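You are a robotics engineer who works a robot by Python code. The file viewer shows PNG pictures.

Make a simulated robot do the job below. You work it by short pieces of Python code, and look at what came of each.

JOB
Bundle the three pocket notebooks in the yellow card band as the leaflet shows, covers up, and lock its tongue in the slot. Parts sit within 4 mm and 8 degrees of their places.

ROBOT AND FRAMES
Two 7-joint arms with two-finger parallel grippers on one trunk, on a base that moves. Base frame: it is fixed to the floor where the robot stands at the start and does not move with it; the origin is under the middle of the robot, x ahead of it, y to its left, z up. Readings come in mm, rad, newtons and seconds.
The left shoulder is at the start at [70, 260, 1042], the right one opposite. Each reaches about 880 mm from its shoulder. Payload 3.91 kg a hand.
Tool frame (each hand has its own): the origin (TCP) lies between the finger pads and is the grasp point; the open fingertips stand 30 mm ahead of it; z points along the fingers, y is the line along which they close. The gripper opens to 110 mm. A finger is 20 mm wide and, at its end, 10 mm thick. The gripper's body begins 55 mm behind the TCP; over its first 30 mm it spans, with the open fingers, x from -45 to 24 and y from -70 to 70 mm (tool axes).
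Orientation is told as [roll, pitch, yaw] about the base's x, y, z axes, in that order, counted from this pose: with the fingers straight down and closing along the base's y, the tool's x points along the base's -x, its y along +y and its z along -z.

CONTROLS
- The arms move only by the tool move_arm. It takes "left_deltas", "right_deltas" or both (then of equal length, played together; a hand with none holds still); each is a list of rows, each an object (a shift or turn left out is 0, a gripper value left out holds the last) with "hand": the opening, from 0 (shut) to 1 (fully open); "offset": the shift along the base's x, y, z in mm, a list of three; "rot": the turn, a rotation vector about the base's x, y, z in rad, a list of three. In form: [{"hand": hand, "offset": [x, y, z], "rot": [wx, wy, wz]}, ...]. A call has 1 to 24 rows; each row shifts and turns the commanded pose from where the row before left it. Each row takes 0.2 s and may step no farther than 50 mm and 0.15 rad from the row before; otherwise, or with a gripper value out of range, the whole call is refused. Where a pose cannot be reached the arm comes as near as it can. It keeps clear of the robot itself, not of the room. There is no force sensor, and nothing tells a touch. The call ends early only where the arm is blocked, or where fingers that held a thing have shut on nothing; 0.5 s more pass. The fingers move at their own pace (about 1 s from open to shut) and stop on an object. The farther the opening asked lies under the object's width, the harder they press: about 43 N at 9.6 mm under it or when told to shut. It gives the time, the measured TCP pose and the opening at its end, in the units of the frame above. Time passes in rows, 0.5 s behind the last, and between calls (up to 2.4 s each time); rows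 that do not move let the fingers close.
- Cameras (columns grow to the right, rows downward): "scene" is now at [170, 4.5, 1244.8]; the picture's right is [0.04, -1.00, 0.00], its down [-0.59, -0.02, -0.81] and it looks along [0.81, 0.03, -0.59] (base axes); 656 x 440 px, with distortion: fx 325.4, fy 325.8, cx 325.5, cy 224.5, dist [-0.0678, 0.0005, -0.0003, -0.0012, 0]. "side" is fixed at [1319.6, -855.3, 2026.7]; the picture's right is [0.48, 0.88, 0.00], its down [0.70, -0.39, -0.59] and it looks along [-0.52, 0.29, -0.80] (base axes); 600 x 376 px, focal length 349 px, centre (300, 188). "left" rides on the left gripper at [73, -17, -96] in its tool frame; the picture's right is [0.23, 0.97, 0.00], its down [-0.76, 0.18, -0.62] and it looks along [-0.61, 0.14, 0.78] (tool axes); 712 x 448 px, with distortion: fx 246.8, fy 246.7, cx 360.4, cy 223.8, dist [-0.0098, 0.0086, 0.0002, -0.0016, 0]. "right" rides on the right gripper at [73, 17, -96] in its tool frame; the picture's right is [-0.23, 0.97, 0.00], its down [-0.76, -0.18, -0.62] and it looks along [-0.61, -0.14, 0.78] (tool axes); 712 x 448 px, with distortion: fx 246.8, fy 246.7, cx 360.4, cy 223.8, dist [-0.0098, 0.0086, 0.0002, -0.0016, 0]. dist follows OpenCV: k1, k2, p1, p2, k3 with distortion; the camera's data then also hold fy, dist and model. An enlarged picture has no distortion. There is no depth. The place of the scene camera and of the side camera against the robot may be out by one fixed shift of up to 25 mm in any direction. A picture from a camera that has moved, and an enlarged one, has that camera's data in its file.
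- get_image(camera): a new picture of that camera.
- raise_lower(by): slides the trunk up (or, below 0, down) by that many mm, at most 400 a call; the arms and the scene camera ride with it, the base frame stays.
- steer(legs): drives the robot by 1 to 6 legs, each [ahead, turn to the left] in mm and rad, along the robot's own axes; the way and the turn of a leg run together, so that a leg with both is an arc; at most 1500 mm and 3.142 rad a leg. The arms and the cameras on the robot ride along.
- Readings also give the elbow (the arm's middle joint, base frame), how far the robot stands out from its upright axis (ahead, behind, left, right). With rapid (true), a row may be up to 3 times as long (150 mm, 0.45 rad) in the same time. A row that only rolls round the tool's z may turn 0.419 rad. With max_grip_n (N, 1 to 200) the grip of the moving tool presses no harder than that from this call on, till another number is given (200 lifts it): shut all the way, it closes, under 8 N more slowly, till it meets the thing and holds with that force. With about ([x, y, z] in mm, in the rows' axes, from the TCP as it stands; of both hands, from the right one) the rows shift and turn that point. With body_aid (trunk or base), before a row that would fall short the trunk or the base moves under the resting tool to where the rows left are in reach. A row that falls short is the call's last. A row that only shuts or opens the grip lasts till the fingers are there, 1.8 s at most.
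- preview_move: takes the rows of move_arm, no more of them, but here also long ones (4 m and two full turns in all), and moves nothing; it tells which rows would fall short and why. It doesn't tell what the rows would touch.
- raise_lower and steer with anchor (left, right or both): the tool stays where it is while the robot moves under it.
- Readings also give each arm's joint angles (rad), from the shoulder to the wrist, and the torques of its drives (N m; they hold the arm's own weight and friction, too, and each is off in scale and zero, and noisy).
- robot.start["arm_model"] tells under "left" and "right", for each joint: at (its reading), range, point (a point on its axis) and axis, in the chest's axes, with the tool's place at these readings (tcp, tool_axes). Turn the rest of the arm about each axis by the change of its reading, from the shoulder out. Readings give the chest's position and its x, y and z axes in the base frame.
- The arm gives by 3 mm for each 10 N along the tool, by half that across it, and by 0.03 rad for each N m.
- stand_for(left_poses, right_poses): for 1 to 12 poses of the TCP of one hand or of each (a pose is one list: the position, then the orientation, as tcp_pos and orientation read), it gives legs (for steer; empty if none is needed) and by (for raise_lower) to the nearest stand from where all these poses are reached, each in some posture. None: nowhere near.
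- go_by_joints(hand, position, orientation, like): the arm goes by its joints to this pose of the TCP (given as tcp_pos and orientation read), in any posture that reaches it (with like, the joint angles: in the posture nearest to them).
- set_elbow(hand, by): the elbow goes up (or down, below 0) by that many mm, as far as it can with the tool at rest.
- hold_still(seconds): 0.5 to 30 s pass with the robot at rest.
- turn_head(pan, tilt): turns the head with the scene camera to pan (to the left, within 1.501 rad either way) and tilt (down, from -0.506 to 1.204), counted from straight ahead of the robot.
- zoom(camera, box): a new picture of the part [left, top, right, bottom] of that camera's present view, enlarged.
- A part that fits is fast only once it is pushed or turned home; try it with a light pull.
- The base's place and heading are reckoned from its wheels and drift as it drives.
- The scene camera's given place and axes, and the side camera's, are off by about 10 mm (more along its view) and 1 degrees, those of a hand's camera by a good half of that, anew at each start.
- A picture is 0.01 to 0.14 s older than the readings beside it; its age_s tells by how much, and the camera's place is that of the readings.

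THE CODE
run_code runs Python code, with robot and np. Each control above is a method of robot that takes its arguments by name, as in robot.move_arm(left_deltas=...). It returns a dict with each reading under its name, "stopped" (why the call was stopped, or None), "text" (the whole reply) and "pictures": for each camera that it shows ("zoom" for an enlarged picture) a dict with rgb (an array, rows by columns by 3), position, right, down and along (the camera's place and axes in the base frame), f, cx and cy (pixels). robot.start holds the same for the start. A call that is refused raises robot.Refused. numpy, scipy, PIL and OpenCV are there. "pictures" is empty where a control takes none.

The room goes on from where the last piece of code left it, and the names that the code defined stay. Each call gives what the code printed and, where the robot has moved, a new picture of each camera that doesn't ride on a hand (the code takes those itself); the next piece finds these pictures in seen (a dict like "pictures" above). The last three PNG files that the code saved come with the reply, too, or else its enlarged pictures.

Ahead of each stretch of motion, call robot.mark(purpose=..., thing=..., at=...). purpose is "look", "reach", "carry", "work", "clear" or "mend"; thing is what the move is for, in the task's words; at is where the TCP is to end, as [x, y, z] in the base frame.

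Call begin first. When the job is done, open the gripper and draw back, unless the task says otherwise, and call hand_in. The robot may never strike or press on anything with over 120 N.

Request:
begin()

```text
The code runs in /workdir/runs/start0.
time_s: 0.0
left_tcp_pos: [591.7, 261.4, 1031.6]
left_orientation: [-0.001, 0.001, -0.001]
left_gripper_width: 109.9
left_joint angles: [2.3, 0.295, -2.238, 1.23, -1.459, 0.782, 2.309]
left_joint torques: [30.59, -0.94, 4.42, -4.8, -0.07, 0.04, 0.1]
left_elbow: [357.9, 347.8, 1274.1]
right_tcp_pos: [354.5, -154.2, 1042.1]
right_orientation: [0.002, -0.001, -0.001]
right_gripper_width: 109.8
right_joint angles: [2.314, 0.466, -1.47, 2.236, -1.459, 0.785, -2.861]
right_joint torques: [13.52, -2.28, 5.49, -5.44, 0.0, -0.13, 0.1]
right_elbow: [328.6, -400.7, 1283.3]
trunk travel left (down, up): [-552.0, 388.0]
robot x, y, heading: [-0.6, 2.1, -0.001]
stands out: [647.0, 284.0, 431.0, 466.0]
chest position: [0.4, -0.5, 1041.1]
chest axes: [[1.0, 0.0, -0.0002], [0.0, 1.0, 0.0], [0.0002, 0.0, 1.0]]
head pan, tilt: [0.037, 0.63]
at 0 s; pictures: scene, side
```

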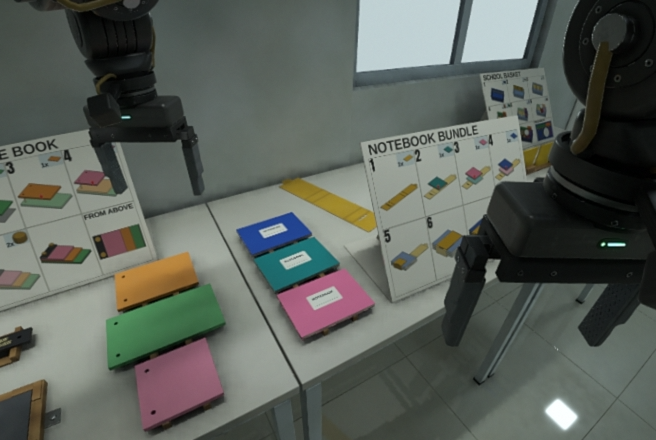

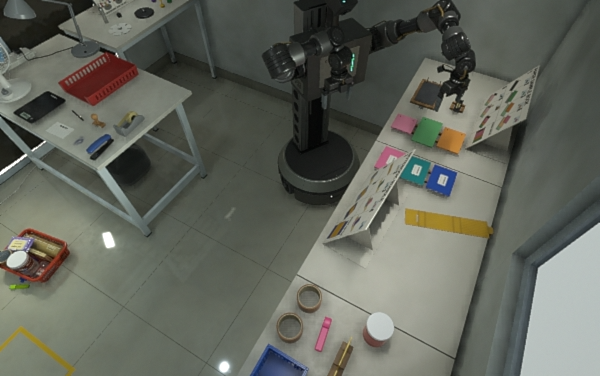

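```python
from PIL import Image
def save(p,name):
    Image.fromarray(p['rgb']).save(name)
def Z(cam,box,name):
    r=robot.zoom(camera=cam,box=box)
    p=r['pictures']['zoom']; save(p,name); return p
z1=Z('scene',[350,110,550,310],'a.png')
z2=Z('scene',[220,160,400,350],'b.png')
z3=Z('side',[370,130,510,260],'c.png')
print(z1['rgb'].shape, {k:v for k,v in z1.items() if k!='rgb'})
print(robot.start.keys()); print(robot.start['arm_model'])
```

```text
(444, 656, 3) {'position': array([ 170. ,    4.5, 1244.8]), 'right': array([ 0.0375, -0.9993,  0.    ]), 'down': array([-0.5885, -0.0221, -0.8082]), 'along': array([ 0.8077,  0.0303, -0.5889]), 'f': 691.1, 'cx': 51.8, 'cy': 254.3, 'age_s': 0.041}
dict_keys(['stopped', 'text', 'time_s', 'left_tcp_pos', 'left_orientation', 'left_gripper_width', 'left_joint angles', 'left_joint torques', 'left_elbow', 'right_tcp_pos', 'right_orientation', 'right_gripper_width', 'right_joint angles', 'right_joint torques', 'right_elbow', 'trunk travel left (down, up)', 'robot x, y, heading', 'stands out', 'chest position', 'chest axes', 'head pan, tilt', 'pictures', 'arm_model'])
{'left': {'at': [2.30034, 0.29479, -2.23786, 1.23046, -1.45997, 0.78156, 2.30942], 'range': [[-1.15192, 2.96706], [-0.40143, 2.56563], [-2.56563, 2.56563], [0.03491, 2.51327], [-1.46608, 1.46608], [-2.00713, 2.00713], [-3.00197, 3.00197]], 'point': [[69.8, 187.8, 0.1], [69.8, 260.1, 0.1], [150.8, 293.1, 72.5], [357.7, 346.8, 231.9], [555.3, 221.1, 235.6], [592.1, 261.5, 180.6], [592.1, 261.5, 125.6]], 'axis': [[0.0, -1.0, 0.0], [-0.6667, 0.0, 0.7453], [-0.7132, -0.2905, -0.6379], [0.3898, 0.592, -0.7054], [-0.4778, -0.5248, -0.7045], [-0.7393, 0.6734, -0.0003], [-0.0003, 0.0, 1.0]], 'slides': [False, False, False, False, False, False, False], 'tcp': [592.1, 261.5, -9.4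], 'tool_axes': [[-1.0, 0.0001, -0.0003], [0.0001, 1.0, 0.0], [0.0003, 0.0, -1.0]]}, 'right': {'at': [2.31378, 0.46653, -1.46992, 2.23646, -1.45997, 0.7854, -2.86042], 'range': [[-1.15192, 2.96706], [-0.40143, 2.56563], [-2.56563, 2.56563], [0.03491, 2.51327], [-1.46608, 1.46608], [-2.00713, 2.00713], [-3.00197, 3.00197]], 'point': [[69.8, -187.8, 0.1], [69.8, -260.2, 0.1], [144.5, -311.2, 68.7], [326.8, -402.8, 240.4], [301.3, -170.1, 244.6], [354.0, -154.8, 189.9], [354.1, -154.7, 134.9]], 'axis': [[0.0, -1.0, 0.0], [0.6766, 0.0, -0.7363], [0.6576, -0.4498, 0.6043], [-0.7065, -0.0899, 0.7019], [0.6787, 0.195, 0.7081], [-0.2775, 0.9607, 0.0014], [0.001, 0.0018, -1.0]], 'slides': [False, False, False, False, False, False, False], 'tcp': [354.2, -154.5, -0.1], 'tool_axes': [[-1.0, 0.0, -0.001], [0.0, 1.0, 0.0018], [0.001, 0.0018, -1.0]]}}
at 0 s; pictures: a.png, b.png, c.png
```

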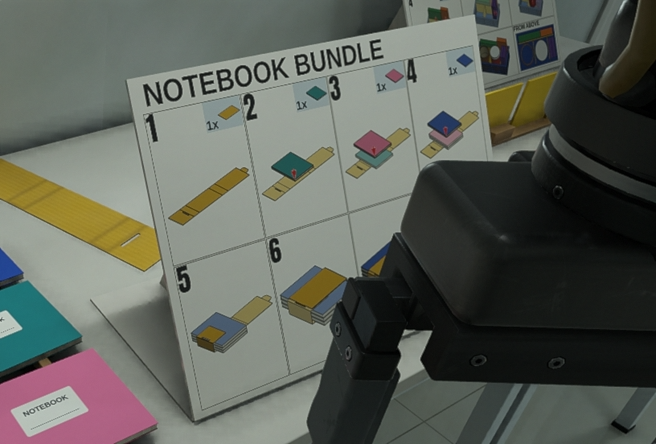

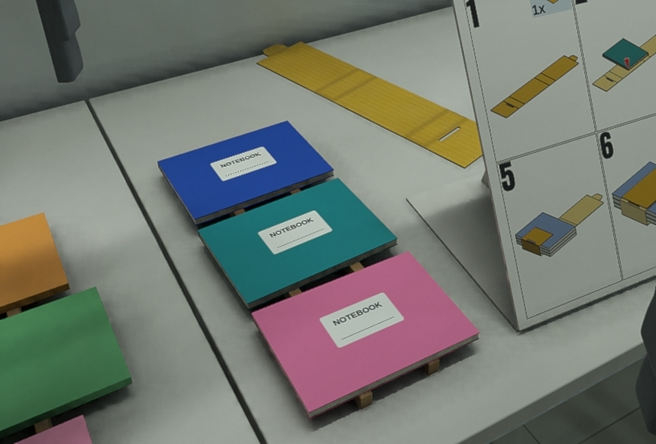

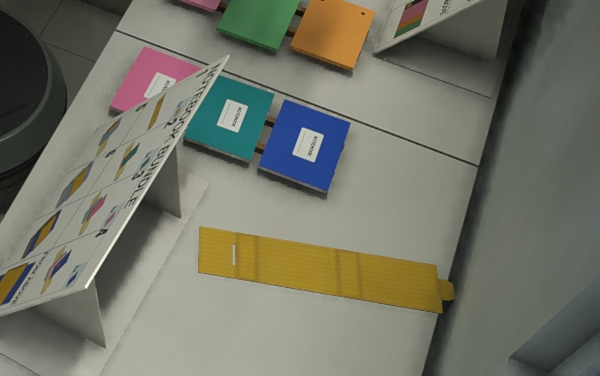

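```python
def G(cam,name=None):
    r=robot.get_image(camera=cam); p=r['pictures'][cam]
    if name: save(p,name)
    return p
pr=G('right','a.png'); pl=G('left','b.png')
print({k:v for k,v in pr.items() if k!='rgb'})
print({k:v for k,v in pl.items() if k!='rgb'})
z3=Z('side',[320,150,410,250],'c.png')
```

```text
{'position': array([ 281.6, -138.1, 1137.4]), 'right': array([0.2286, 0.9735, 0.0027]), 'down': array([ 0.7605, -0.1803,  0.6238]), 'along': array([ 0.6078, -0.1406, -0.7815]), 'f': 246.8, 'cx': 360.4, 'cy': 223.8, 'fy': 246.7, 'dist': array([-0.0098,  0.0086,  0.0002, -0.0016,  0.    ]), 'model': 'radial', 'age_s': 0.022}
{'position': array([ 520.1,  244. , 1127.7]), 'right': array([-0.2266,  0.974 ,  0.0011]), 'down': array([0.7618, 0.1766, 0.6233]), 'along': array([ 0.6068,  0.142 , -0.782 ]), 'f': 246.8, 'cx': 360.4, 'cy': 223.8, 'fy': 246.7, 'dist': array([-0.0098,  0.0086,  0.0002, -0.0016,  0.    ]), 'model': 'radial', 'age_s': 0.044}
at 0 s; pictures: a.png, b.png, c.png
```

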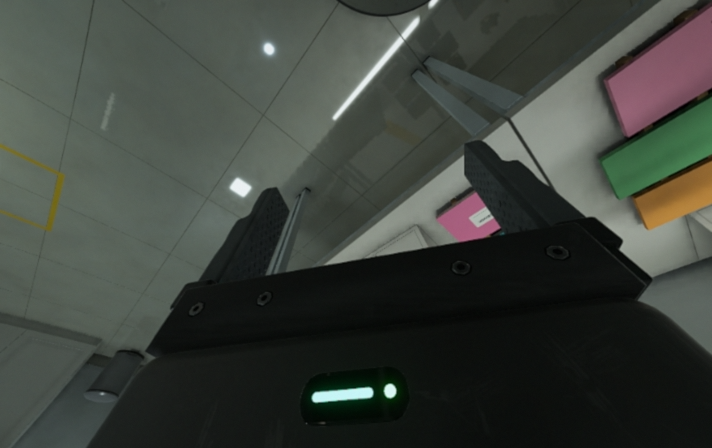

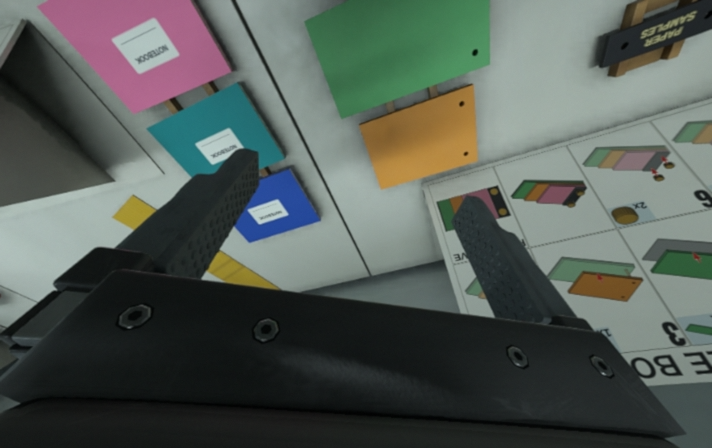

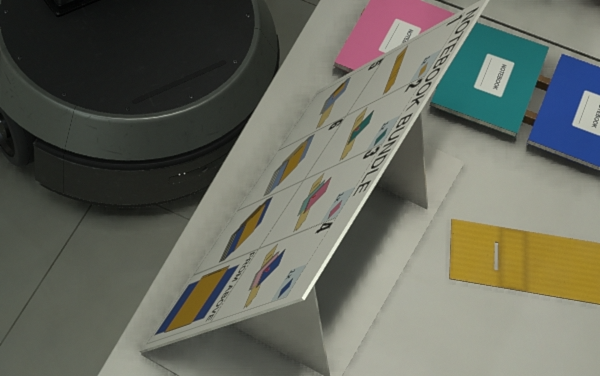

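```python
z1=Z('scene',[370,145,465,225],'a.png')
z2=Z('scene',[450,125,530,200],'b.png')
z3=Z('scene',[380,210,480,285],'c.png')
```

```text
at 0 s; pictures: a.png, b.png, c.png
```

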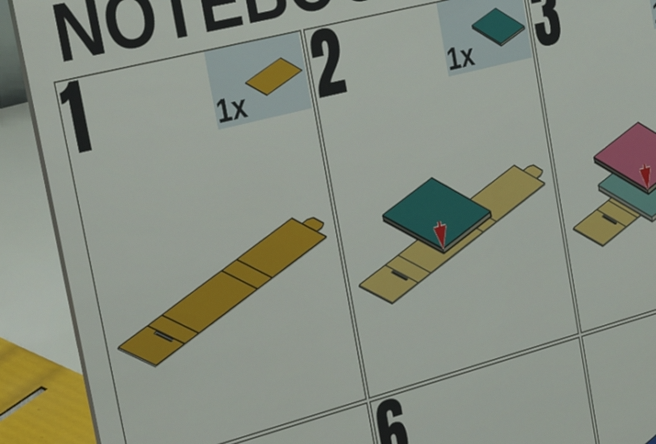

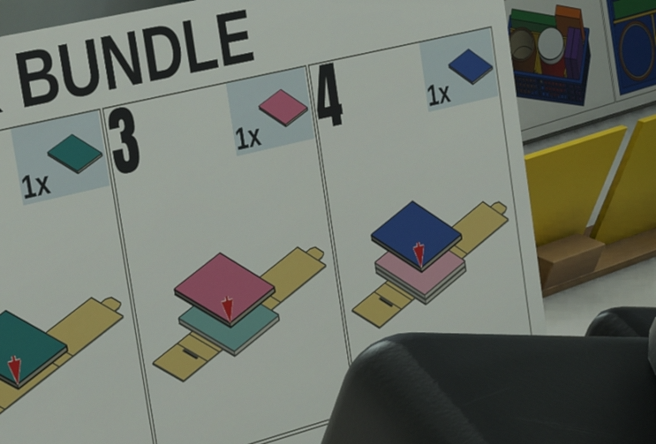

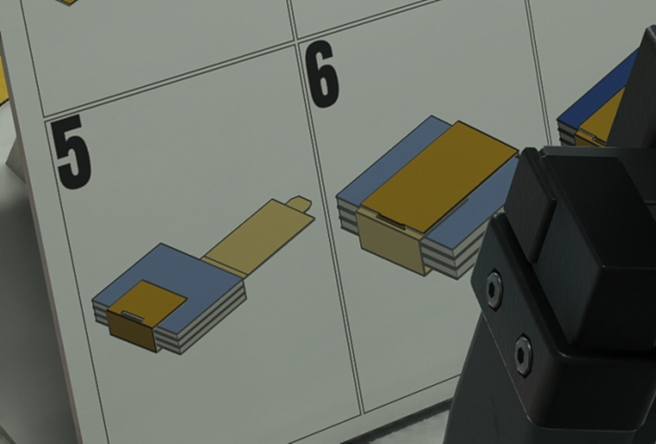

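```python
z1=Z('side',[322,200,372,250],'a.png')
z2=Z('side',[400,195,455,240],'b.png')
z3=Z('side',[450,205,500,245],'c.png')
```

```text
at 0 s; pictures: a.png, b.png, c.png
```

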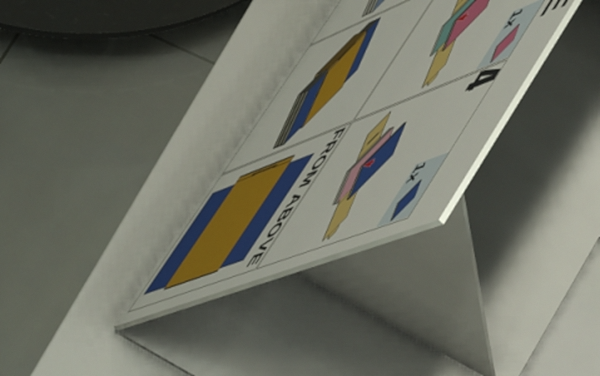

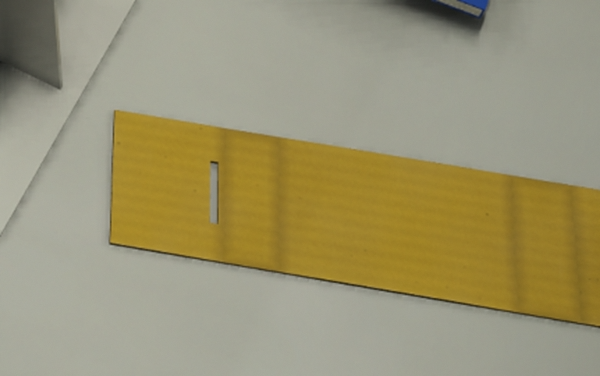

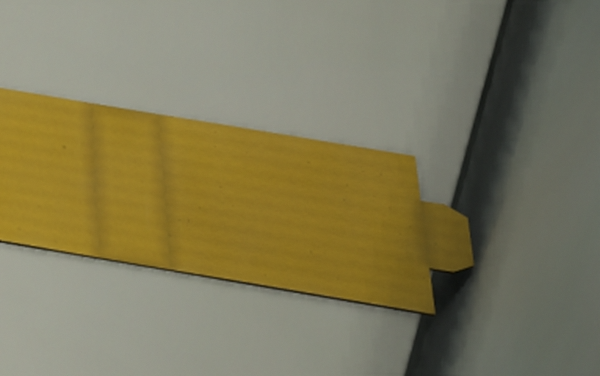

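```python
import cv2
def ray(p,u,v):
    fx=p['f']; fy=p.get('fy',fx)
    if 'dist' in p and p['dist'] is not None:
        K=np.array([[fx,0,p['cx']],[0,fy,p['cy']],[0,0,1.]])
        x,y=cv2.undistortPoints(np.array([[[u,v]]],float),K,np.array(p['dist'],float))[0,0]
    else:
        x=(u-p['cx'])/fx; y=(v-p['cy'])/fy
    d=x*np.array(p['right'])+y*np.array(p['down'])+np.array(p['along'])
    return np.array(p['position'],float), d/np.linalg.norm(d)
def onz(p,u,v,z):
    o,d=ray(p,u,v); return o+d*(z-o[2])/d[2]
def proj(p,P):
    P=np.atleast_2d(np.array(P,float))-np.array(p['position'])
    c=np.stack([P@p['right'],P@p['down'],P@p['along']],1)
    x=c[:,0]/c[:,2]; y=c[:,1]/c[:,2]
    if 'dist' in p and p['dist'] is not None:
        k1,k2,p1,p2,k3=p['dist']; r2=x*x+y*y; f=1+k1*r2+k2*r2**2+k3*r2**3
        x,y=x*f+2*p1*x*y+p2*(r2+2*x*x), y*f+p1*(r2+2*y*y)+2*p2*x*y
    return np.stack([p['f']*x+p['cx'],p.get('fy',p['f'])*y+p['cy']],1)
def tri(obs):
    A=np.zeros((3,3));b=np.zeros(3);R=[ray(*o) for o in obs]
    for o,d in R:
        M=np.eye(3)-np.outer(d,d);A+=M;b+=M@o
    X=np.linalg.solve(A,b)
    return X,[round(float(np.linalg.norm(np.cross(X-o,d))),1) for o,d in R]
np.set_printoptions(precision=3,suppress=True)
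sd_a=z2; sd_b=z3
sc_a=Z('scene',[270,165,330,205],'a.png')
sc_b=Z('scene',[320,195,385,240],'b.png')
sc_c=Z('scene',[230,200,320,262],'c.png')
```

```text
at 0 s; pictures: a.png, b.png, c.png
```

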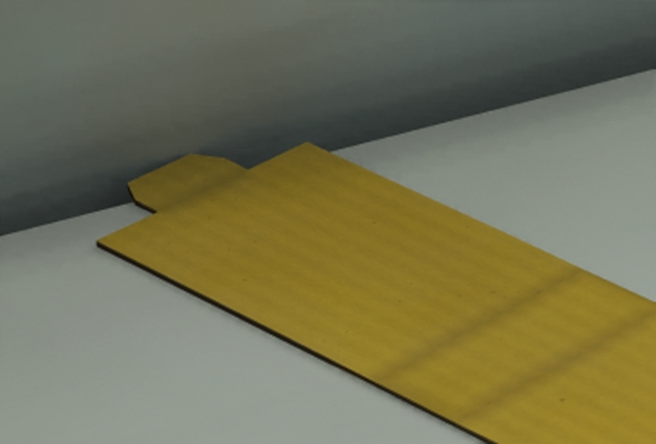

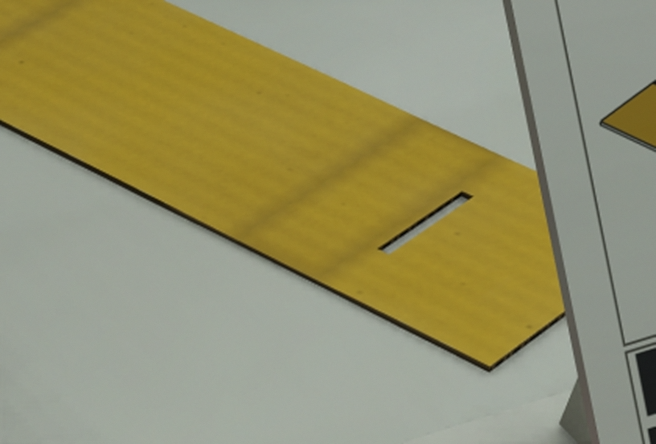

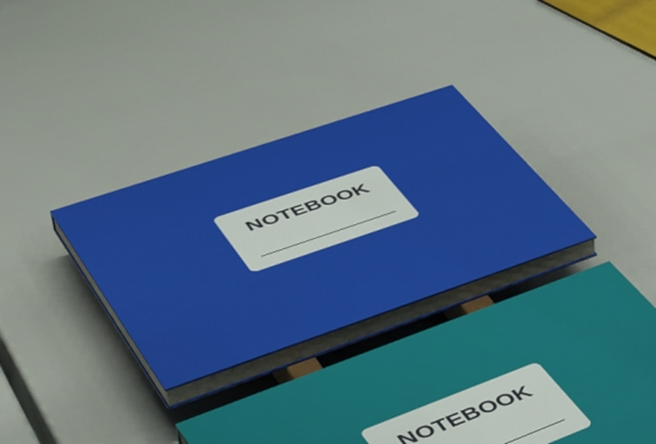

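```python
print(tri([(sc_a,97,241),(sd_b,414,156)]))
print(tri([(sc_a,309,142),(sd_b,435,313)]))
print(tri([(sc_b,490,367),(sd_a,115,110)]))
print(tri([(sc_b,380,248),(sd_a,218,161)]))
print(tri([(sc_b,464,192),(sd_a,218,223)]))
sd_c=Z('side',[400,150,465,200],'a.png')
l_a=Z('left',[100,70,330,260],'b.png')
l_b=Z('left',[20,0,250,130],'c.png')
```

```text
(array([1032.97 ,  187.563,  761.843]), [11.0, 11.0])
(array([1093.795,  135.106,  761.847]), [11.4, 11.4])
(array([812.096, -69.38 , 763.247]), [10.9, 10.9])
(array([862.442, -44.04 , 763.673]), [11.1, 11.1])
(array([890.566, -67.746, 762.922]), [11.3, 11.3])
at 0 s; pictures: a.png, b.png, c.png
```

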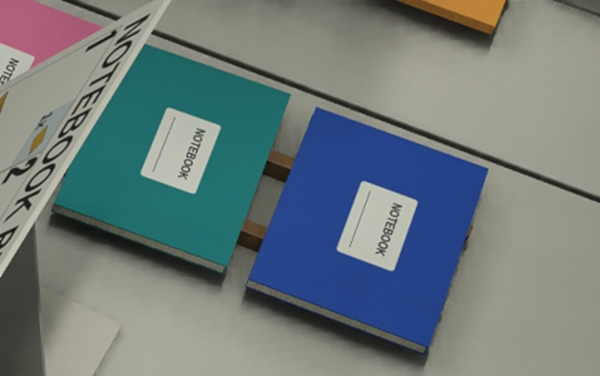

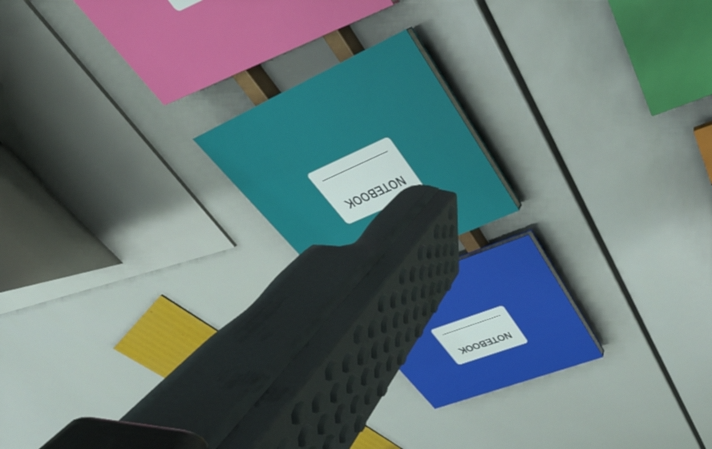

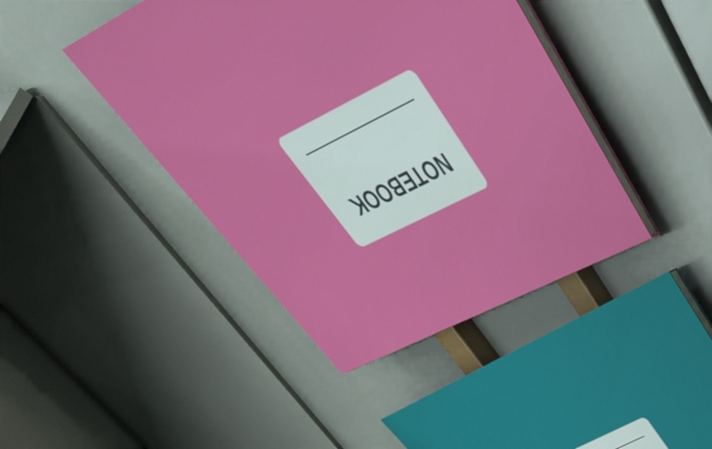

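```python
A=[(52,211),(452,85),(596,237),(167,390)];B=[(488,170),(426,347),(247,281),(316,108)];C=[(603,357),(436,408),None,(529,236)]
P=[]
for a,b,c in zip(A,B,C):
    X=tri([(sc_c,*a),(sd_c,*b)]);P.append(X[0]);print(X)
    if c: print('   ',tri([(sc_c,*a),(l_a,*c)]),tri([(sd_c,*b),(l_a,*c)]))
P=np.array(P);print(np.linalg.norm(P-np.roll(P,1,0),axis=1))
print(tri([(sc_b,490,367),(l_a,162,296)]),tri([(sd_a,115,110),(l_a,162,296)]),tri([(sd_a,110,242),(l_a,114,347)]))
z=762
for n,p,pts in [('a',sd_a,[(115,110),(222,128),(279,138),(513,176),(573,186),(110,242),(224,258),(280,268),(520,310),(582,321),(210,161),(218,161),(218,223),(210,222)]),('b',sd_b,[(92,104),(160,115),(414,156),(100,254),(170,266),(435,313),(421,202),(429,268),(448,205),(467,217),(473,265),(454,271)])]:
    for q in pts:
        X=onz(p,*q,z); o=onz(sd_a,115,110,z); e=onz(sd_b,414,156,z)-o; e/=np.linalg.norm(e); nn=np.array([e[1],-e[0],0])
        print(n,q,X,round((X-o)@e,1),round((X-o)@nn,1))
sc_f1=Z('scene',[90,130,215,205],'a.png')
sc_f2=Z('scene',[430,250,640,360],'b.png')
sd_f=Z('side',[425,60,485,120],'c.png')
```

```text
(array([785.472, 249.793, 783.091]), [10.4, 10.4])
    (array([797.268, 240.766, 773.675]), [7.5, 7.5]) (array([789.474, 241.373, 799.978]), [6.4, 6.4])
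(array([865.292, 124.634, 783.268]), [10.2, 10.2])
    (array([875.778, 114.883, 777.326]), [7.6, 7.6]) (array([868.832, 120.569, 798.126]), [4.9, 4.9])
(array([777.732,  66.525, 782.855]), [10.2, 10.2])
(array([696.821, 191.55 , 783.513]), [10.8, 10.8])
    (array([707.985, 181.02 , 773.41 ]), [7.9, 7.9]) (array([703.029, 184.317, 802.717]), [5.1, 5.1])
[106.073 148.445 105.088 148.924]
(array([825.377, -83.218, 756.184]), [8.8, 8.8]) (array([818.893, -69.816, 779.219]), [3.1, 3.1]) (array([ 878.357, -121.159,  777.572]), [3.4, 3.4])
a (115, 110) [814.264 -56.858 762.   ] 0.0 0.0
a (222, 128) [849.597 -15.65  762.   ] 54.3 0.3
a (279, 138) [868.487   5.988 762.   ] 83.0 0.7
a (513, 176) [943.721  95.027 762.   ] 199.6 0.4
a (573, 186) [962.905 117.487 762.   ] 229.1 0.5
a (110, 242) [ 875.374 -109.579  762.   ] -0.6 80.7
a (224, 258) [910.144 -65.607 762.   ] 55.4 78.8
a (280, 268) [928.076 -44.948 762.   ] 82.7 79.1
a (520, 310) [1003.625   42.846  762.   ] 198.6 79.8
a (582, 321) [1022.965   65.188  762.   ] 228.1 80.1
a (210, 161) [862.24  -34.227 762.   ] 48.3 21.9
a (218, 161) [864.213 -30.645 762.   ] 52.3 21.1
a (218, 223) [892.883 -54.869 762.   ] 52.4 58.6
a (210, 222) [890.482 -58.014 762.   ] 48.4 58.9
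b (92, 104) [943.48   94.602 762.   ] 199.1 0.5
b (160, 115) [962.675 117.357 762.   ] 228.9 0.4
b (414, 156) [1033.555  201.453  762.   ] 338.8 0.0
b (100, 254) [1003.138   42.749  762.   ] 198.2 79.5
b (170, 266) [1022.396   65.325  762.   ] 227.8 79.6
b (435, 313) [1095.002  149.206  762.   ] 338.8 80.7
b (421, 202) [1052.157  186.12   762.   ] 339.2 24.1
b (429, 268) [1077.8    163.843  762.   ] 338.8 58.1
b (448, 205) [1059.033  195.434  762.   ] 350.7 23.3
b (467, 217) [1067.471  198.111  762.   ] 358.2 28.0
b (473, 265) [1086.019  181.851  762.   ] 357.9 52.7
b (454, 271) [1084.146  172.279  762.   ] 349.3 57.4
at 0 s; pictures: a.png, b.png, c.png
```

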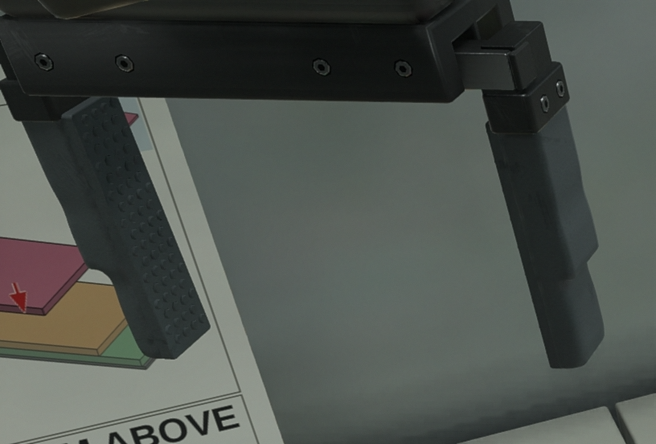

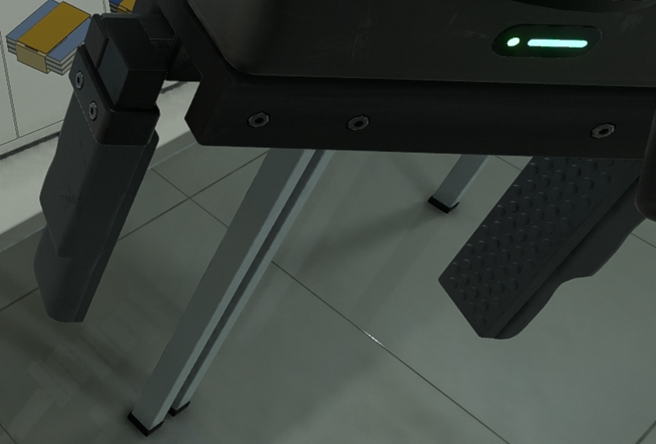

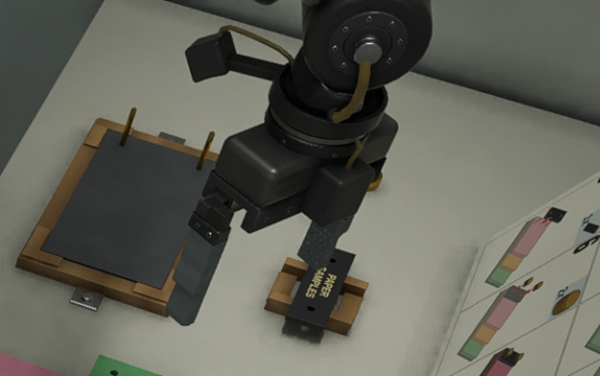

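```python
sd_l=Z('side',[310,135,430,275],'a.png')
sd_r=Z('side',[240,0,420,220],'b.png')
sc_l=Z('scene',[200,60,560,440],'c.png')
sc0=robot.start['pictures']['scene']; sd0=robot.start['pictures']['side']
```

```text
at 0 s; pictures: a.png, b.png, c.png
```

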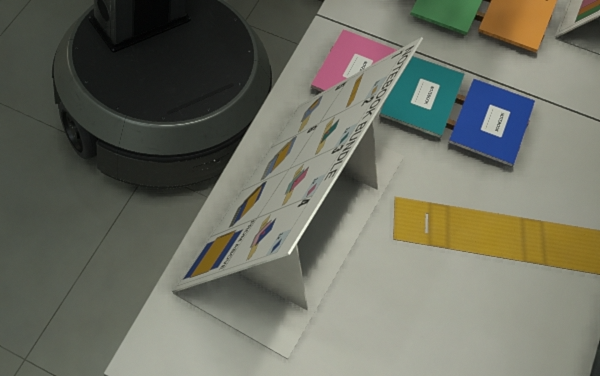

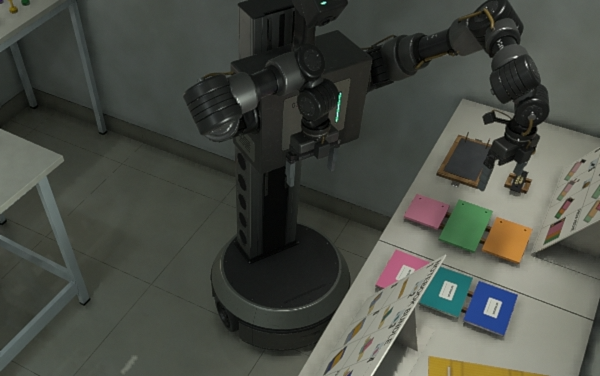

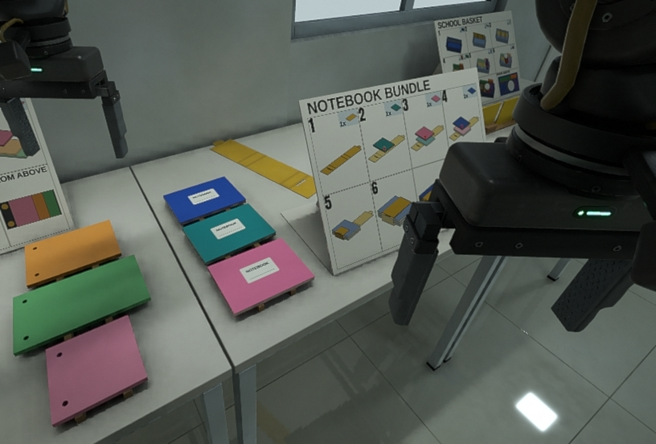

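```python
ta=np.radians(33.5); U=np.array([np.cos(ta),np.sin(ta),0]); V=np.array([-np.sin(ta),np.cos(ta),0])
def uv(X): return np.array([X@U,X@V,X[2]]).round(0)
print('TL',uv(tri([(sc_l,301,100),(sd_l,421,39)])[0]))
print('TR',uv(tri([(sc_l,476,68),(sd_l,290,253)])[0]))
print('BL',uv(onz(sc_l,334,276,760)),'BR',uv(onz(sd_l,173,290,760)))
print('plate back L',uv(onz(sc_l,281,213,762)),uv(onz(sd_l,402,157,762)),'R',uv(onz(sd_l,287,358,762)))
print('strut feet',uv(onz(sd_l,378,189,762)),uv(onz(sd_l,307,309,762)))
print('junction front',uv(tri([(sc_l,233,367),(sd_l,317,14)])[0]),'back',uv(onz(sc_l,130,165,760)),uv(onz(sd0,503,187,760)))
print('front edge',uv(onz(sd_l,104,373,760)),'next junction',uv(onz(sd0,298,276,760)),uv(onz(sd0,456,358,760)))
print('leg right',uv(onz(sc_l,434,367,0)))
print('legs',uv(onz(pr,415,72,0)),uv(onz(pr,428,58,0)))
for q in [(208,267),(290,236),(314,275),(235,314)]: print('pink',uv(onz(sc_l,*q,783)))
for q in [(184,227),(254,203),(276,233),(206,263)]: print('teal',uv(onz(sc_l,*q,783)))
for X in P: print('blue',uv(X))
print('other leaflet',uv(onz(sd0,466,147,760)),uv(tri([(sd0,540,66),(sc0,118,124)])[0]))
print('wall/floor', uv(onz(sd0,480,376,0)))
print('base', onz(sd_r,210,275,250),onz(sd_r,350,280,250),onz(sd_r,280,335,250))
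```

```text
TL [ 587. -428. 1029.]
TR [ 546. -837. 1024.]
BL [ 428. -413.  760.] BR [ 403. -813.  760.]
plate back L [ 616. -428.  762.] [ 634. -416.  762.] R [ 595. -837.  762.]
strut feet [ 619. -496.  762.] [ 593. -750.  762.]
junction front [ 386. -182.  765.] back [ 980. -206.  760.] [1004. -179.  760.]
front edge [ 372. -978.  760.] next junction [ 380. -983.  760.] [ 977. -992.  760.]
leg right [ 373. -949.    0.]
legs [ 413. -220.    0.] [ 413. -156.    0.]
pink [ 541. -227.  783.]
pink [ 531. -390.  783.]
pink [ 433. -371.  783.]
pink [ 436. -223.  783.]
teal [ 658. -230.  783.]
teal [ 652. -384.  783.]
teal [ 551. -372.  783.]
teal [ 551. -228.  783.]
blue [ 793. -225.  783.]
blue [ 790. -374.  783.]
blue [ 685. -374.  783.]
blue [ 687. -225.  784.]
other leaflet [803.  -6. 760.] [ 877.  -19. 1138.]
wall/floor [1316. -751.    0.]
base [-104.403 -244.612  250.   ] [182.527 222.829 250.   ] [ 276.847 -150.689  250.   ]
at 0 s; pictures: none, as the robot has not moved
```

```python
from scipy.spatial.transform import Rotation as Rot
from scipy.optimize import least_squares
AM=robot.start['arm_model']
def rv(a,t):
    K=np.array([[0,-a[2],a[1]],[a[2],0,-a[0]],[-a[1],a[0],0]]);return np.eye(3)+np.sin(t)*K+(1-np.cos(t))*K@K
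MM={h:dict(at=np.array(m['at']),rg=np.array(m['range']),pt=np.array(m['point']),ax=np.array([np.array(a)/np.linalg.norm(a) for a in m['axis']]),tcp=np.array(m['tcp']),R=np.array(m['tool_axes']).T) for h,m in AM.items()}
def fk(h,q):
    m=MM[h];R=np.eye(3);t=np.zeros(3);pts=[];axs=[]
    for i in range(7):
        pts.append(R@m['pt'][i]+t);axs.append(R@m['ax'][i])
        Ri=rv(m['ax'][i],q[i]-m['at'][i]); t=t+R@(m['pt'][i]-Ri@m['pt'][i]); R=R@Ri
    return R@m['tcp']+t,R@m['R'],np.array(pts),np.array(axs)
def ik(h,p,R,q0,it=80,marg=0.05):
    m=MM[h];q=np.array(q0,float);lo=m['rg'][:,0]+marg;hi=m['rg'][:,1]-marg;mid=(lo+hi)/2;hw=(hi-lo)/2
    for k in range(it):
        P_,R_,pts,axs=fk(h,q)
        e=np.r_[(p-P_)/300,Rot.from_matrix(R@R_.T).as_rotvec()]
        J=np.vstack([np.cross(axs,P_-pts).T/300,axs.T])
        Jp=J.T@np.linalg.inv(J@J.T+1e-3*np.eye(6))
        dq=Jp@e
        if k<it-10: dq+=(np.eye(7)-Jp@J)@(-0.3*((q-mid)/hw)**3)
        n=np.abs(dq).max()
        if n>0.3:dq*=0.3/n
        q=np.clip(q+dq,lo,hi)
    return q,np.linalg.norm(e)*300,min((q-m['rg'][:,0]).min(),(m['rg'][:,1]-q).min())
R0=np.diag([-1.,1,-1]); ez=np.array([0,0,1.]); ex=np.array([1.,0,0])
def Rt(yaw,lean=0):  # table frame; lean>0: hand body towards +v
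    return rv(ex,-np.radians(lean))@rv(ez,np.radians(yaw))@R0
def tp(u,v,z,yaw,lean=0):
    R=Rt(yaw,lean);return np.array([u,v,z])-30*R[:,2],R
def plan(uc,vc):
  return {'left':[('teal',tp(603,-300,776,-90)),('pl',tp(uc,vc,765,0)),('pink',tp(484,-300,776,-90)),('pinkup',tp(484,-300,850,-90)),('blue',tp(738,-300,776,-90)),
   ('E-',tp(uc,vc+160,760,-90)),('E-in',tp(uc,vc+110,850,-90,-60)),('E-out',tp(uc,vc+110,850,-90,60)),('E-fin',tp(uc,vc-30,785,-90,0)),
   ('y0',tp(uc,vc+160,800,0)),('E+',tp(uc,vc+160,760,90)),('E+in',tp(uc,vc+110,850,90,-60)),('E+out',tp(uc,vc+110,850,90,60)),('E+fin',tp(uc,vc-30,785,90,0))],
  'right':[('band',tp(794,-497,760,16)),('bp',tp(uc,vc,760,90)),('A+',tp(uc,vc-120,760,90)),('A+in',tp(uc,vc-90,815,90,60)),('A+out',tp(uc,vc-60,780,90,-50)),('y0',tp(uc,vc-120,800,0)),('A-',tp(uc,vc-120,760,-90)),('A-in',tp(uc,vc-90,815,-90,60)),('A-out',tp(uc,vc-60,780,-90,-50))]}
for st in [(230,-560,1250),(280,-580,1300),(280,-580,1200)]:
  print(st)
  for h,L in plan(780,-640).items():
    q=MM[h]['at'];s=''
    for n,(p,R) in L:
        q,e,mg=ik(h,p-np.array(st),R,q); pts=fk(h,q)[2]+np.array(st)
        print(' ',h[0],n,round(e),round(mg,2),q.round(1),pts[3].round(),pts[4].round())
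```

```text
(230, -560, 1250)
  l teal 0 0.25 [ 1.3  0.7 -1.9  2.1 -1.2 -0.4  1.3] [ 593.  -79. 1152.] [ 635. -293. 1066.]
  l pl 23 0.05 [ 0.7 -0.4 -0.4  0.8 -0.7 -1.6  1.2] [ 552. -441. 1004.] [ 756. -554.  977.]
  l pink 19 0.05 [-0.2  0.6 -0.7  2.4  0.8 -2.  -1.5] [ 269. -114.  920.] [ 414. -293.  963.]
  l pinkup 94 0.05 [ 0.1  0.8 -1.   2.5  0.9 -2.  -1.2] [357. -60. 961.] [ 444. -275.  993.]
  l blue 12 0.05 [ 0.3  0.  -0.1  1.7  0.1 -2.  -1.6] [ 443. -291.  899.] [ 667. -304.  964.]
  l E- 0 0.18 [ 0.5 -0.2 -0.3  1.3  0.1 -1.8 -1.2] [ 493. -371.  931.] [ 709. -456.  960.]
  l E-in 131 0.05 [ 1.  -0.4 -1.   0.2 -0.2 -2.  -0.6] [ 596. -455. 1071.] [ 779. -557.  965.]
  l E-out 184 0.05 [ 0.6 -0.4  0.7  1.5  0.5 -2.  -2.3] [ 522. -412.  964.] [ 726. -297.  984.]
  l E-fin 70 0.05 [ 0.7 -0.4 -0.4  0.8 -0.5 -1.6 -0.5] [ 556. -441. 1008.] [ 757. -558.  983.]
  l y0 0 0.05 [ 0.5 -0.1 -0.5  1.4  0.4 -2.   0.1] [ 509. -360.  939.] [ 709. -471.  991.]
  l E+ 0 0.16 [ 0.5 -0.1 -0.5  1.3  0.6 -1.8  1.5] [ 505. -364.  937.] [ 705. -484.  959.]
  l E+in 135 0.05 [ 1.  -0.4 -1.2  0.3  0.2 -2.   2.1] [ 587. -458. 1058.] [ 761. -566.  946.]
  l E+out 141 0.05 [ 0.6 -0.4  0.5  1.4  0.8 -2.   0.7] [ 520. -416.  963.] [ 739. -336.  984.]
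  l E+fin 102 0.05 [ 0.7 -0.4 -0.6  0.8  0.4 -1.7  1.9] [ 541. -446.  996.] [ 728. -584.  971.]
  r band 176 0.05 [ 1.5 -0.4 -2.5  0.8 -0.4  0.7 -3. ] [ 647. -673. 1206.] [ 788. -531. 1085.]
  r bp 535 0.05 [ 2.1 -0.4 -2.5  1.5  0.7  0.9 -3. ] [ 608. -673. 1416.] [ 710. -529. 1262.]
  r A+ 557 0.05 [ 2.1 -0.4 -2.5  1.7  0.3  0.7 -3. ] [ 613. -673. 1406.] [ 669. -544. 1218.]
  r A+in 456 0.05 [ 1.3 -0.4 -2.5  0.1  1.3  2.  -2.8] [ 623. -673. 1117.] [ 837. -599. 1057.]
  r A+out 365 0.05 [ 0.8  0.  -2.5  0.1  1.4  1.2 -3. ] [ 552. -820.  966.] [ 724. -838.  809.]
  r y0 309 0.05 [ 1.1 -0.1 -2.5  0.1  1.4  2.  -0.9] [ 622. -775. 1055.] [ 834. -766.  956.]
  r A- 309 0.05 [ 1.  -0.1 -2.5  0.1  1.4  2.   0.4] [ 600. -763. 1024.] [ 800. -746.  905.]
  r A-in 456 0.05 [ 1.3 -0.4 -2.5  0.1  1.3  2.   0.3] [ 623. -673. 1117.] [ 837. -599. 1057.]
  r A-out 320 0.05 [ 0.8  0.  -2.5  0.1  1.4  1.1 -0.1] [ 544. -820.  959.] [ 712. -838.  797.]
(280, -580, 1300)
  l teal 0 0.27 [ 1.   0.8 -1.8  2.1 -1.2 -0.6  1.2] [ 594.  -73. 1146.] [ 645. -285. 1059.]
  l pl 0 0.09 [ 0.5 -0.3 -0.5  1.  -0.6 -1.6  1.1] [ 548. -449. 1003.] [ 748. -570.  981.]
  l pink 0 0.18 [-0.4  0.5 -0.5  2.3  0.8 -1.8 -1.7] [ 225. -162.  978.] [ 408. -308.  980.]
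  l pinkup 50 0.05 [-0.2  0.7 -0.8  2.5  0.8 -2.  -1.3] [ 300.  -79. 1011.] [ 421. -279. 1016.]
  l blue 0 0.12 [ 0.1  0.   0.   1.7  0.1 -1.9 -1.7] [ 434. -309.  930.] [ 665. -307.  972.]
  l E- 0 0.24 [ 0.3 -0.1 -0.3  1.4  0.  -1.8 -1.2] [ 490. -372.  951.] [ 709. -454.  965.]
  l E-in 61 0.05 [ 0.8 -0.4 -1.1  0.5 -0.2 -2.  -0.5] [ 606. -476. 1068.] [ 759. -628.  976.]
  l E-out 189 0.05 [ 0.5 -0.4  0.7  1.6  0.5 -2.  -2.4] [ 535. -431.  988.] [ 730. -302.  992.]
  l E-fin 13 0.05 [ 0.5 -0.4 -0.5  1.  -0.3 -1.7 -0.7] [ 545. -465. 1009.] [ 734. -602.  994.]
  l y0 0 0.11 [ 0.4 -0.1 -0.5  1.5  0.4 -1.9  0.1] [ 506. -357.  956.] [ 707. -471.  995.]
  l E+ 0 0.23 [ 0.3 -0.1 -0.5  1.4  0.6 -1.8  1.5] [ 504. -364.  956.] [ 704. -485.  964.]
  l E+in 82 0.05 [ 0.8 -0.4 -1.5  0.4  0.5 -2.   1.9] [ 601. -479. 1064.] [ 741. -620.  940.]
  l E+out 142 0.05 [ 0.4 -0.4  0.5  1.5  0.7 -2.   0.6] [ 529. -435.  986.] [ 744. -342.  989.]
  l E+fin 45 0.05 [ 0.5 -0.4 -0.7  1.   0.5 -1.6  1.8] [ 542. -468. 1008.] [ 713. -626.  984.]
  r band 173 0.05 [ 1.4 -0.4 -2.5  0.8 -0.5  0.6 -3. ] [ 690. -693. 1217.] [ 811. -550. 1077.]
  r bp 536 0.05 [ 2.  -0.4 -2.5  1.4  0.6  0.9 -3. ] [ 674. -693. 1431.] [ 765. -548. 1271.]
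  r A+ 554 0.05 [ 2.  -0.4 -2.5  1.7  0.2  0.7 -3. ] [ 679. -693. 1418.] [ 718. -562. 1228.]
  r A+in 457 0.05 [ 1.1 -0.4 -2.5  0.1  1.2  2.  -2.8] [ 653. -693. 1126.] [ 857. -619. 1038.]
  r A+out 429 0.05 [ 0.6 -0.  -2.5  0.1  1.4  1.2 -3. ] [ 552. -804.  981.] [ 697. -799.  797.]
  r y0 358 0.05 [ 1.  -0.1 -2.5  0.1  1.4  2.  -0.8] [ 648. -772. 1075.] [ 848. -747.  956.]
  r A- 354 0.05 [ 0.9 -0.2 -2.5  0.1  1.4  2.   0.6] [ 622. -761. 1048.] [ 808. -729.  909.]
  r A-in 457 0.05 [ 1.1 -0.4 -2.5  0.1  1.2  2.   0.3] [ 653. -693. 1126.] [ 857. -619. 1038.]
  r A-out 430 0.05 [ 0.6 -0.  -2.5  0.1  1.4  1.2  0.2] [ 552. -804.  981.] [ 697. -799.  797.]
(280, -580, 1200)
  l teal 0 0.14 [ 1.4  0.8 -2.   2.4 -1.2 -0.5  1.6] [ 639.  -80. 1147.] [ 637. -300. 1066.]
  l pl 3 0.05 [ 1.3 -0.2 -1.6  1.1 -1.4 -0.2  2.8] [ 701. -424. 1101.] [ 796. -635. 1061.]
  l pink 111 0.05 [ 1.4  0.5 -2.4  2.5 -1.2 -0.9  2.1] [ 685. -157. 1129.] [ 578. -330. 1012.]
  l pinkup 236 0.05 [ 1.8  0.5 -2.4  2.5 -1.2 -0.7  2.2] [ 682. -140. 1241.] [ 628. -320. 1101.]
  l blue 0 0.24 [ 1.5  0.7 -1.9  1.9 -1.2 -0.2  1.2] [ 655.  -98. 1155.] [ 753. -294. 1072.]
  l E- 0 0.26 [ 1.4  0.2 -1.9  1.6 -1.2 -0.1  1.4] [ 722. -271. 1142.] [ 789. -478. 1057.]
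  l E-in 331 0.05 [ 1.9 -0.4 -2.5  0.9 -1.1  1.2  1.4] [ 691. -467. 1279.] [ 849. -615. 1190.]
  l E-out 0 0.71 [ 0.9  0.7 -1.2  1.7 -0.8  0.2  0.8] [ 610. -107. 1024.] [ 768. -280. 1008.]
  l E-fin 0 0.1 [ 1.4 -0.3 -1.9  1.  -1.3  0.   1.4] [ 699. -460. 1147.] [ 778. -671. 1082.]
  l y0 1 0.05 [ 1.5  0.2 -1.8  1.6 -1.3 -0.1  3. ] [ 722. -262. 1156.] [ 788. -478. 1097.]
  l E+ 43 0.05 [ 0.4 -0.  -0.5  1.7  0.4 -2.   1.8] [ 526. -350.  865.] [ 713. -468.  944.]
  l E+in 218 0.05 [ 1.  -0.3 -1.5  1.   0.4 -2.   2. ] [ 640. -467. 1004.] [ 730. -680.  965.]
  l E+out 208 0.05 [ 0.5 -0.4  0.4  1.8  0.6 -2.   0.9] [ 534. -439.  890.] [ 733. -347.  974.]
  l E+fin 6 0.05 [ 0.6 -0.4 -0.8  1.2  0.6 -2.   1.8] [ 568. -471.  929.] [ 711. -651.  974.]
  r band 102 0.05 [ 1.7 -0.4 -2.5  1.2 -0.5  0.5 -3. ] [ 699. -693. 1223.] [ 793. -541. 1071.]
  r bp 460 0.05 [ 2.2 -0.4 -2.5  1.6  0.4  0.8 -3. ] [ 650. -693. 1381.] [ 740. -556. 1214.]
  r A+ 486 0.05 [ 2.1 -0.4 -2.5  1.8  0.1  0.5 -3. ] [ 662. -693. 1357.] [ 694. -576. 1157.]
  r A+in 530 0.05 [ 2.7 -0.4 -2.5  1.7  0.8  1.3 -3. ] [ 516. -693. 1508.] [ 667. -566. 1382.]
  r A+out 574 0.05 [ 2.   0.1 -2.5  1.9  0.5  0.5 -3. ] [ 702. -874. 1338.] [ 765. -735. 1161.]
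  r y0 76 0.05 [ 1.9  0.2 -2.5  1.8 -0.6  0.1 -3. ] [ 716. -880. 1292.] [ 771. -742. 1111.]
  r A- 0 0.31 [ 1.5  0.4 -2.   1.7 -1.2 -0.1 -1.9] [ 707. -960. 1154.] [ 789. -763. 1057.]
  r A-in 166 0.05 [ 1.4 -0.4 -2.5  0.7 -1.4  0.4 -1.9] [ 689. -693. 1114.] [ 825. -554.  983.]
  r A-out 0 0.64 [ 1.1  0.7 -1.6  1.6 -0.6  0.3 -2.4] [  613. -1075.  1060.] [ 766. -917.  980.]
at 0 s; pictures: none, as the robot has not moved
```

```python
def ik2(h,p,R,q0,it=40,marg=0.03):
    m=MM[h];q=np.array(q0,float);lo=m['rg'][:,0]+marg;hi=m['rg'][:,1]-marg;lo[6]=-99;hi[6]=99;mid=(lo+hi)/2;hw=(hi-lo)/2
    for k in range(it):
        P_,R_,pts,axs=fk(h,q)
        e=np.r_[(p-P_)/300,Rot.from_matrix(R@R_.T).as_rotvec()]
        J=np.vstack([np.cross(axs,P_-pts).T/300,axs.T]); act=np.ones(7)
        for _ in range(3):
            Ja=J*act;Jp=Ja.T@np.linalg.inv(Ja@Ja.T+5e-4*np.eye(6));dq=Jp@e
            if k<it-8: dq+=act*((np.eye(7)-Jp@Ja)@(act*-0.3*((q-mid)/hw)**3))
            bad=((q<=lo+1e-9)&(dq<0))|((q>=hi-1e-9)&(dq>0))
            if not bad.any():break
            act[bad]=0
        n=np.abs(dq).max()
        if n>0.3:dq*=0.3/n
        q=np.clip(q+dq,lo,hi)
    q[6]=(q[6]+np.pi)%(2*np.pi)-np.pi
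    return q,np.linalg.norm(e)*300,min((q-m['rg'][:,0])[:6].min(),(m['rg'][:,1]-q)[:6].min())
qL=np.array([1.4,.2,-1.9,1.6,-1.2,-.1,1.4])
for zc in (1200,1300,1400):
 for du in (400,500,580):
  for dv in (50,150,260,350):
    out=[]
    for sg in (-1,1):
        q=qL;last=None
        for ln in range(0,91,10):
            p,R=tp(du,dv,800-zc,-90,sg*ln); q,e,mg=ik2('left',p,R,q,it=25)
            if e>2:break
            last=sg*ln
        out.append(last)
    print(zc,du,dv,out,end=' | ')
  print()
```

```text
1200 400 50 [-20, 90] | 1200 400 150 [-40, 90] | 1200 400 260 [-50, 90] | 1200 400 350 [-40, 90] | 
1200 500 50 [-20, 90] | 1200 500 150 [-40, 90] | 1200 500 260 [-40, 90] | 1200 500 350 [-40, 90] | 
1200 580 50 [-20, 90] | 1200 580 150 [-30, 90] | 1200 580 260 [-40, 90] | 1200 580 350 [-40, 70] | 
1300 400 50 [-20, 90] | 1300 400 150 [-40, 90] | 1300 400 260 [-40, 90] | 1300 400 350 [-40, 90] | 
1300 500 50 [-20, 90] | 1300 500 150 [-40, 90] | 1300 500 260 [-40, 80] | 1300 500 350 [-50, 70] | 
1300 580 50 [-10, 80] | 1300 580 150 [-50, 70] | 1300 580 260 [-40, 60] | 1300 580 350 [-70, 50] | 
1400 400 50 [-20, 90] | 1400 400 150 [-40, 80] | 1400 400 260 [-40, 80] | 1400 400 350 [-50, 70] | 
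1400 500 50 [-30, 70] | 1400 500 150 [-50, 70] | 1400 500 260 [-60, 60] | 1400 500 350 [-70, 50] | 
1400 580 50 [0, 50] | 1400 580 150 [-30, 50] | 1400 580 260 [-40, 40] | 1400 580 350 [-50, 30] |
at 0 s; pictures: none, as the robot has not moved
```

```python
print('other table corner',uv(onz(sd0,191,92,760)),'legs',uv(onz(sd0,204,177,0)),uv(onz(sd0,147,236,0)),'basket',uv(onz(sd0,68,250,0)))
print('base outline',[uv(onz(sd_l,*q,255)) for q in [(53,75),(75,120),(150,158),(225,143),(262,105),(272,65)]])
_=Z('side',[130,130,360,376],'a.png')
```

```text
other table corner [-669. -298.  760.] legs [-744. -352.    0.] [-775. -925.    0.] basket [-1152. -1236.     0.]
base outline [array([-207., -163.,  255.]), array([ -90., -262.,  255.]), array([ 119., -279.,  255.]), array([ 256., -158.,  255.]), array([289., -11., 255.]), array([263., 120., 255.])]
at 0 s; pictures: a.png
```

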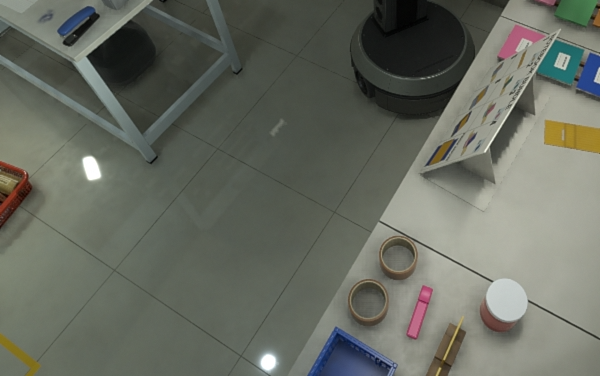

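```python
robot.mark(purpose='reach',thing='yellow card band',at=[936,24,790])
r=robot.raise_lower(by=310); print(r['stopped'])
r=robot.steer(legs=[[0,-np.radians(48.5)]]); print(r['text'])
sc1=G('scene','a.png')
def T(u,v,z): return u*U+v*V+np.array([0,0,z])
c=proj(sc1,[T(428,-413,760),T(403,-813,760),T(546,-837,1024),T(587,-428,1029)]);print(c)
lf=Z('scene',[int(c[:,0].min()-8),int(c[:,1].min()-8),int(c[:,0].max()+8),int(c[:,1].max()+8)],'b.png')
```

```text
None
time_s: 6.8
left_tcp_pos: [596.6, -251.9, 1341.7]
left_orientation: [0.002, 0.0, -0.815]
left_gripper_width: 109.9
left_joint angles: [2.299, 0.295, -2.234, 1.23, -1.464, 0.778, 2.309]
left_joint torques: [31.2, -0.3, 4.91, -5.16, -0.11, 0.05, 0.07]
left_elbow: [500.0, -22.1, 1582.5]
right_tcp_pos: [132.0, -363.0, 1352.0]
right_orientation: [0.002, 0.0, -0.816]
right_gripper_width: 109.8
right_joint angles: [2.314, 0.466, -1.471, 2.238, -1.457, 0.785, -2.859]
right_joint torques: [13.32, -1.48, 5.3, -5.79, -0.13, -0.12, 0.18]
right_elbow: [-66.4, -511.7, 1591.1]
trunk travel left (down, up): [-862.0, 78.0]
robot x, y, heading: [0.9, -2.1, -0.812]
stands out: [647.0, 284.0, 432.0, 465.0]
chest position: [1.0, -0.2, 1350.7]
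chest axes: [[0.6851, -0.7284, -0.0002], [0.7284, 0.6851, -0.0009], [0.0009, 0.0005, 1.0]]
head pan, tilt: [0.038, 0.63]
[[181.567 418.818]
 [254.608 294.515]
 [199.427 217.637]
 [ 77.399 329.817]]
at 7 s; pictures: scene, side, a.png, b.png
```

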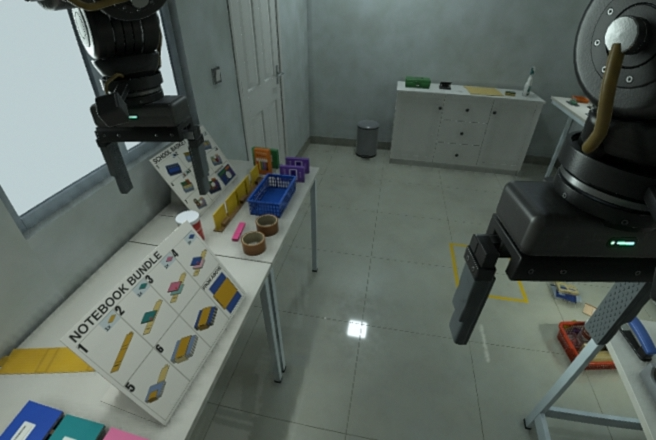

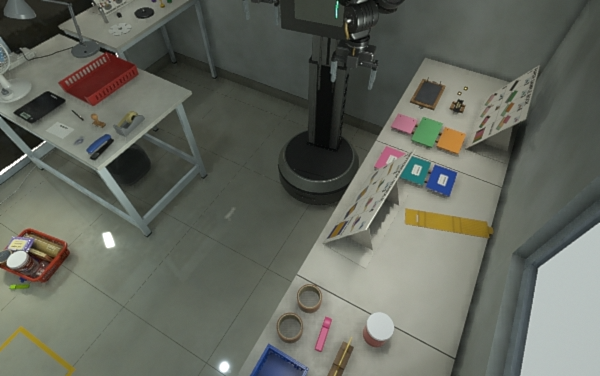

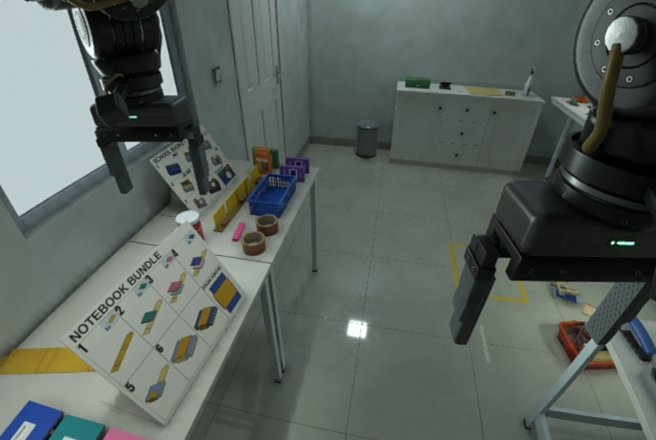

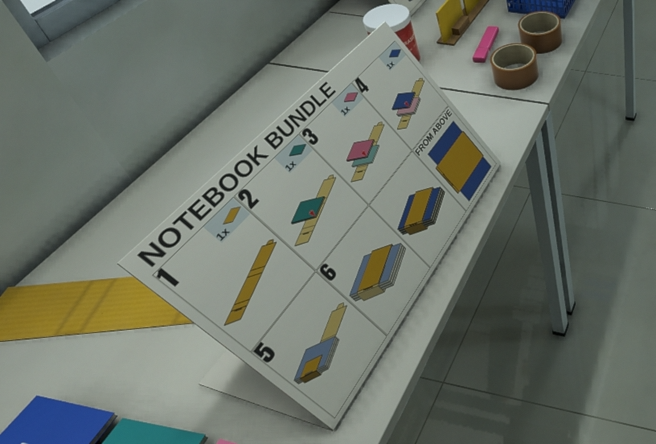

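```python
a=onz(lf,375,443,760);b=onz(lf,548,104,760);print(a,b,np.degrees(np.arctan2(*(b-a)[[1,0]]))+90,uv(a),uv(b))
print('legs',uv(onz(lf,560,333,0)),uv(onz(lf,570,305,0)))
print('leaflet',uv(onz(lf,333,428,760)),uv(onz(lf,499,166,760)),uv(onz(lf,118,264,1027)),uv(onz(lf,388,22,1027)))
f1=Z('scene',[198,268,250,318],'a.png')
f2=Z('scene',[165,300,225,365],'b.png')
```

```text
[ 548.463 -100.607  760.   ] [ 865.271 -583.391  760.   ] 33.273301950167074 [ 402. -387.  760.] [ 400. -964.  760.]
legs [ 429. -920.    0.] [ 428. -997.    0.]
leaflet [ 458. -390.  760.] [ 429. -802.  760.] [ 604. -399. 1027.] [ 569. -816. 1027.]
at 7 s; pictures: a.png, b.png
```

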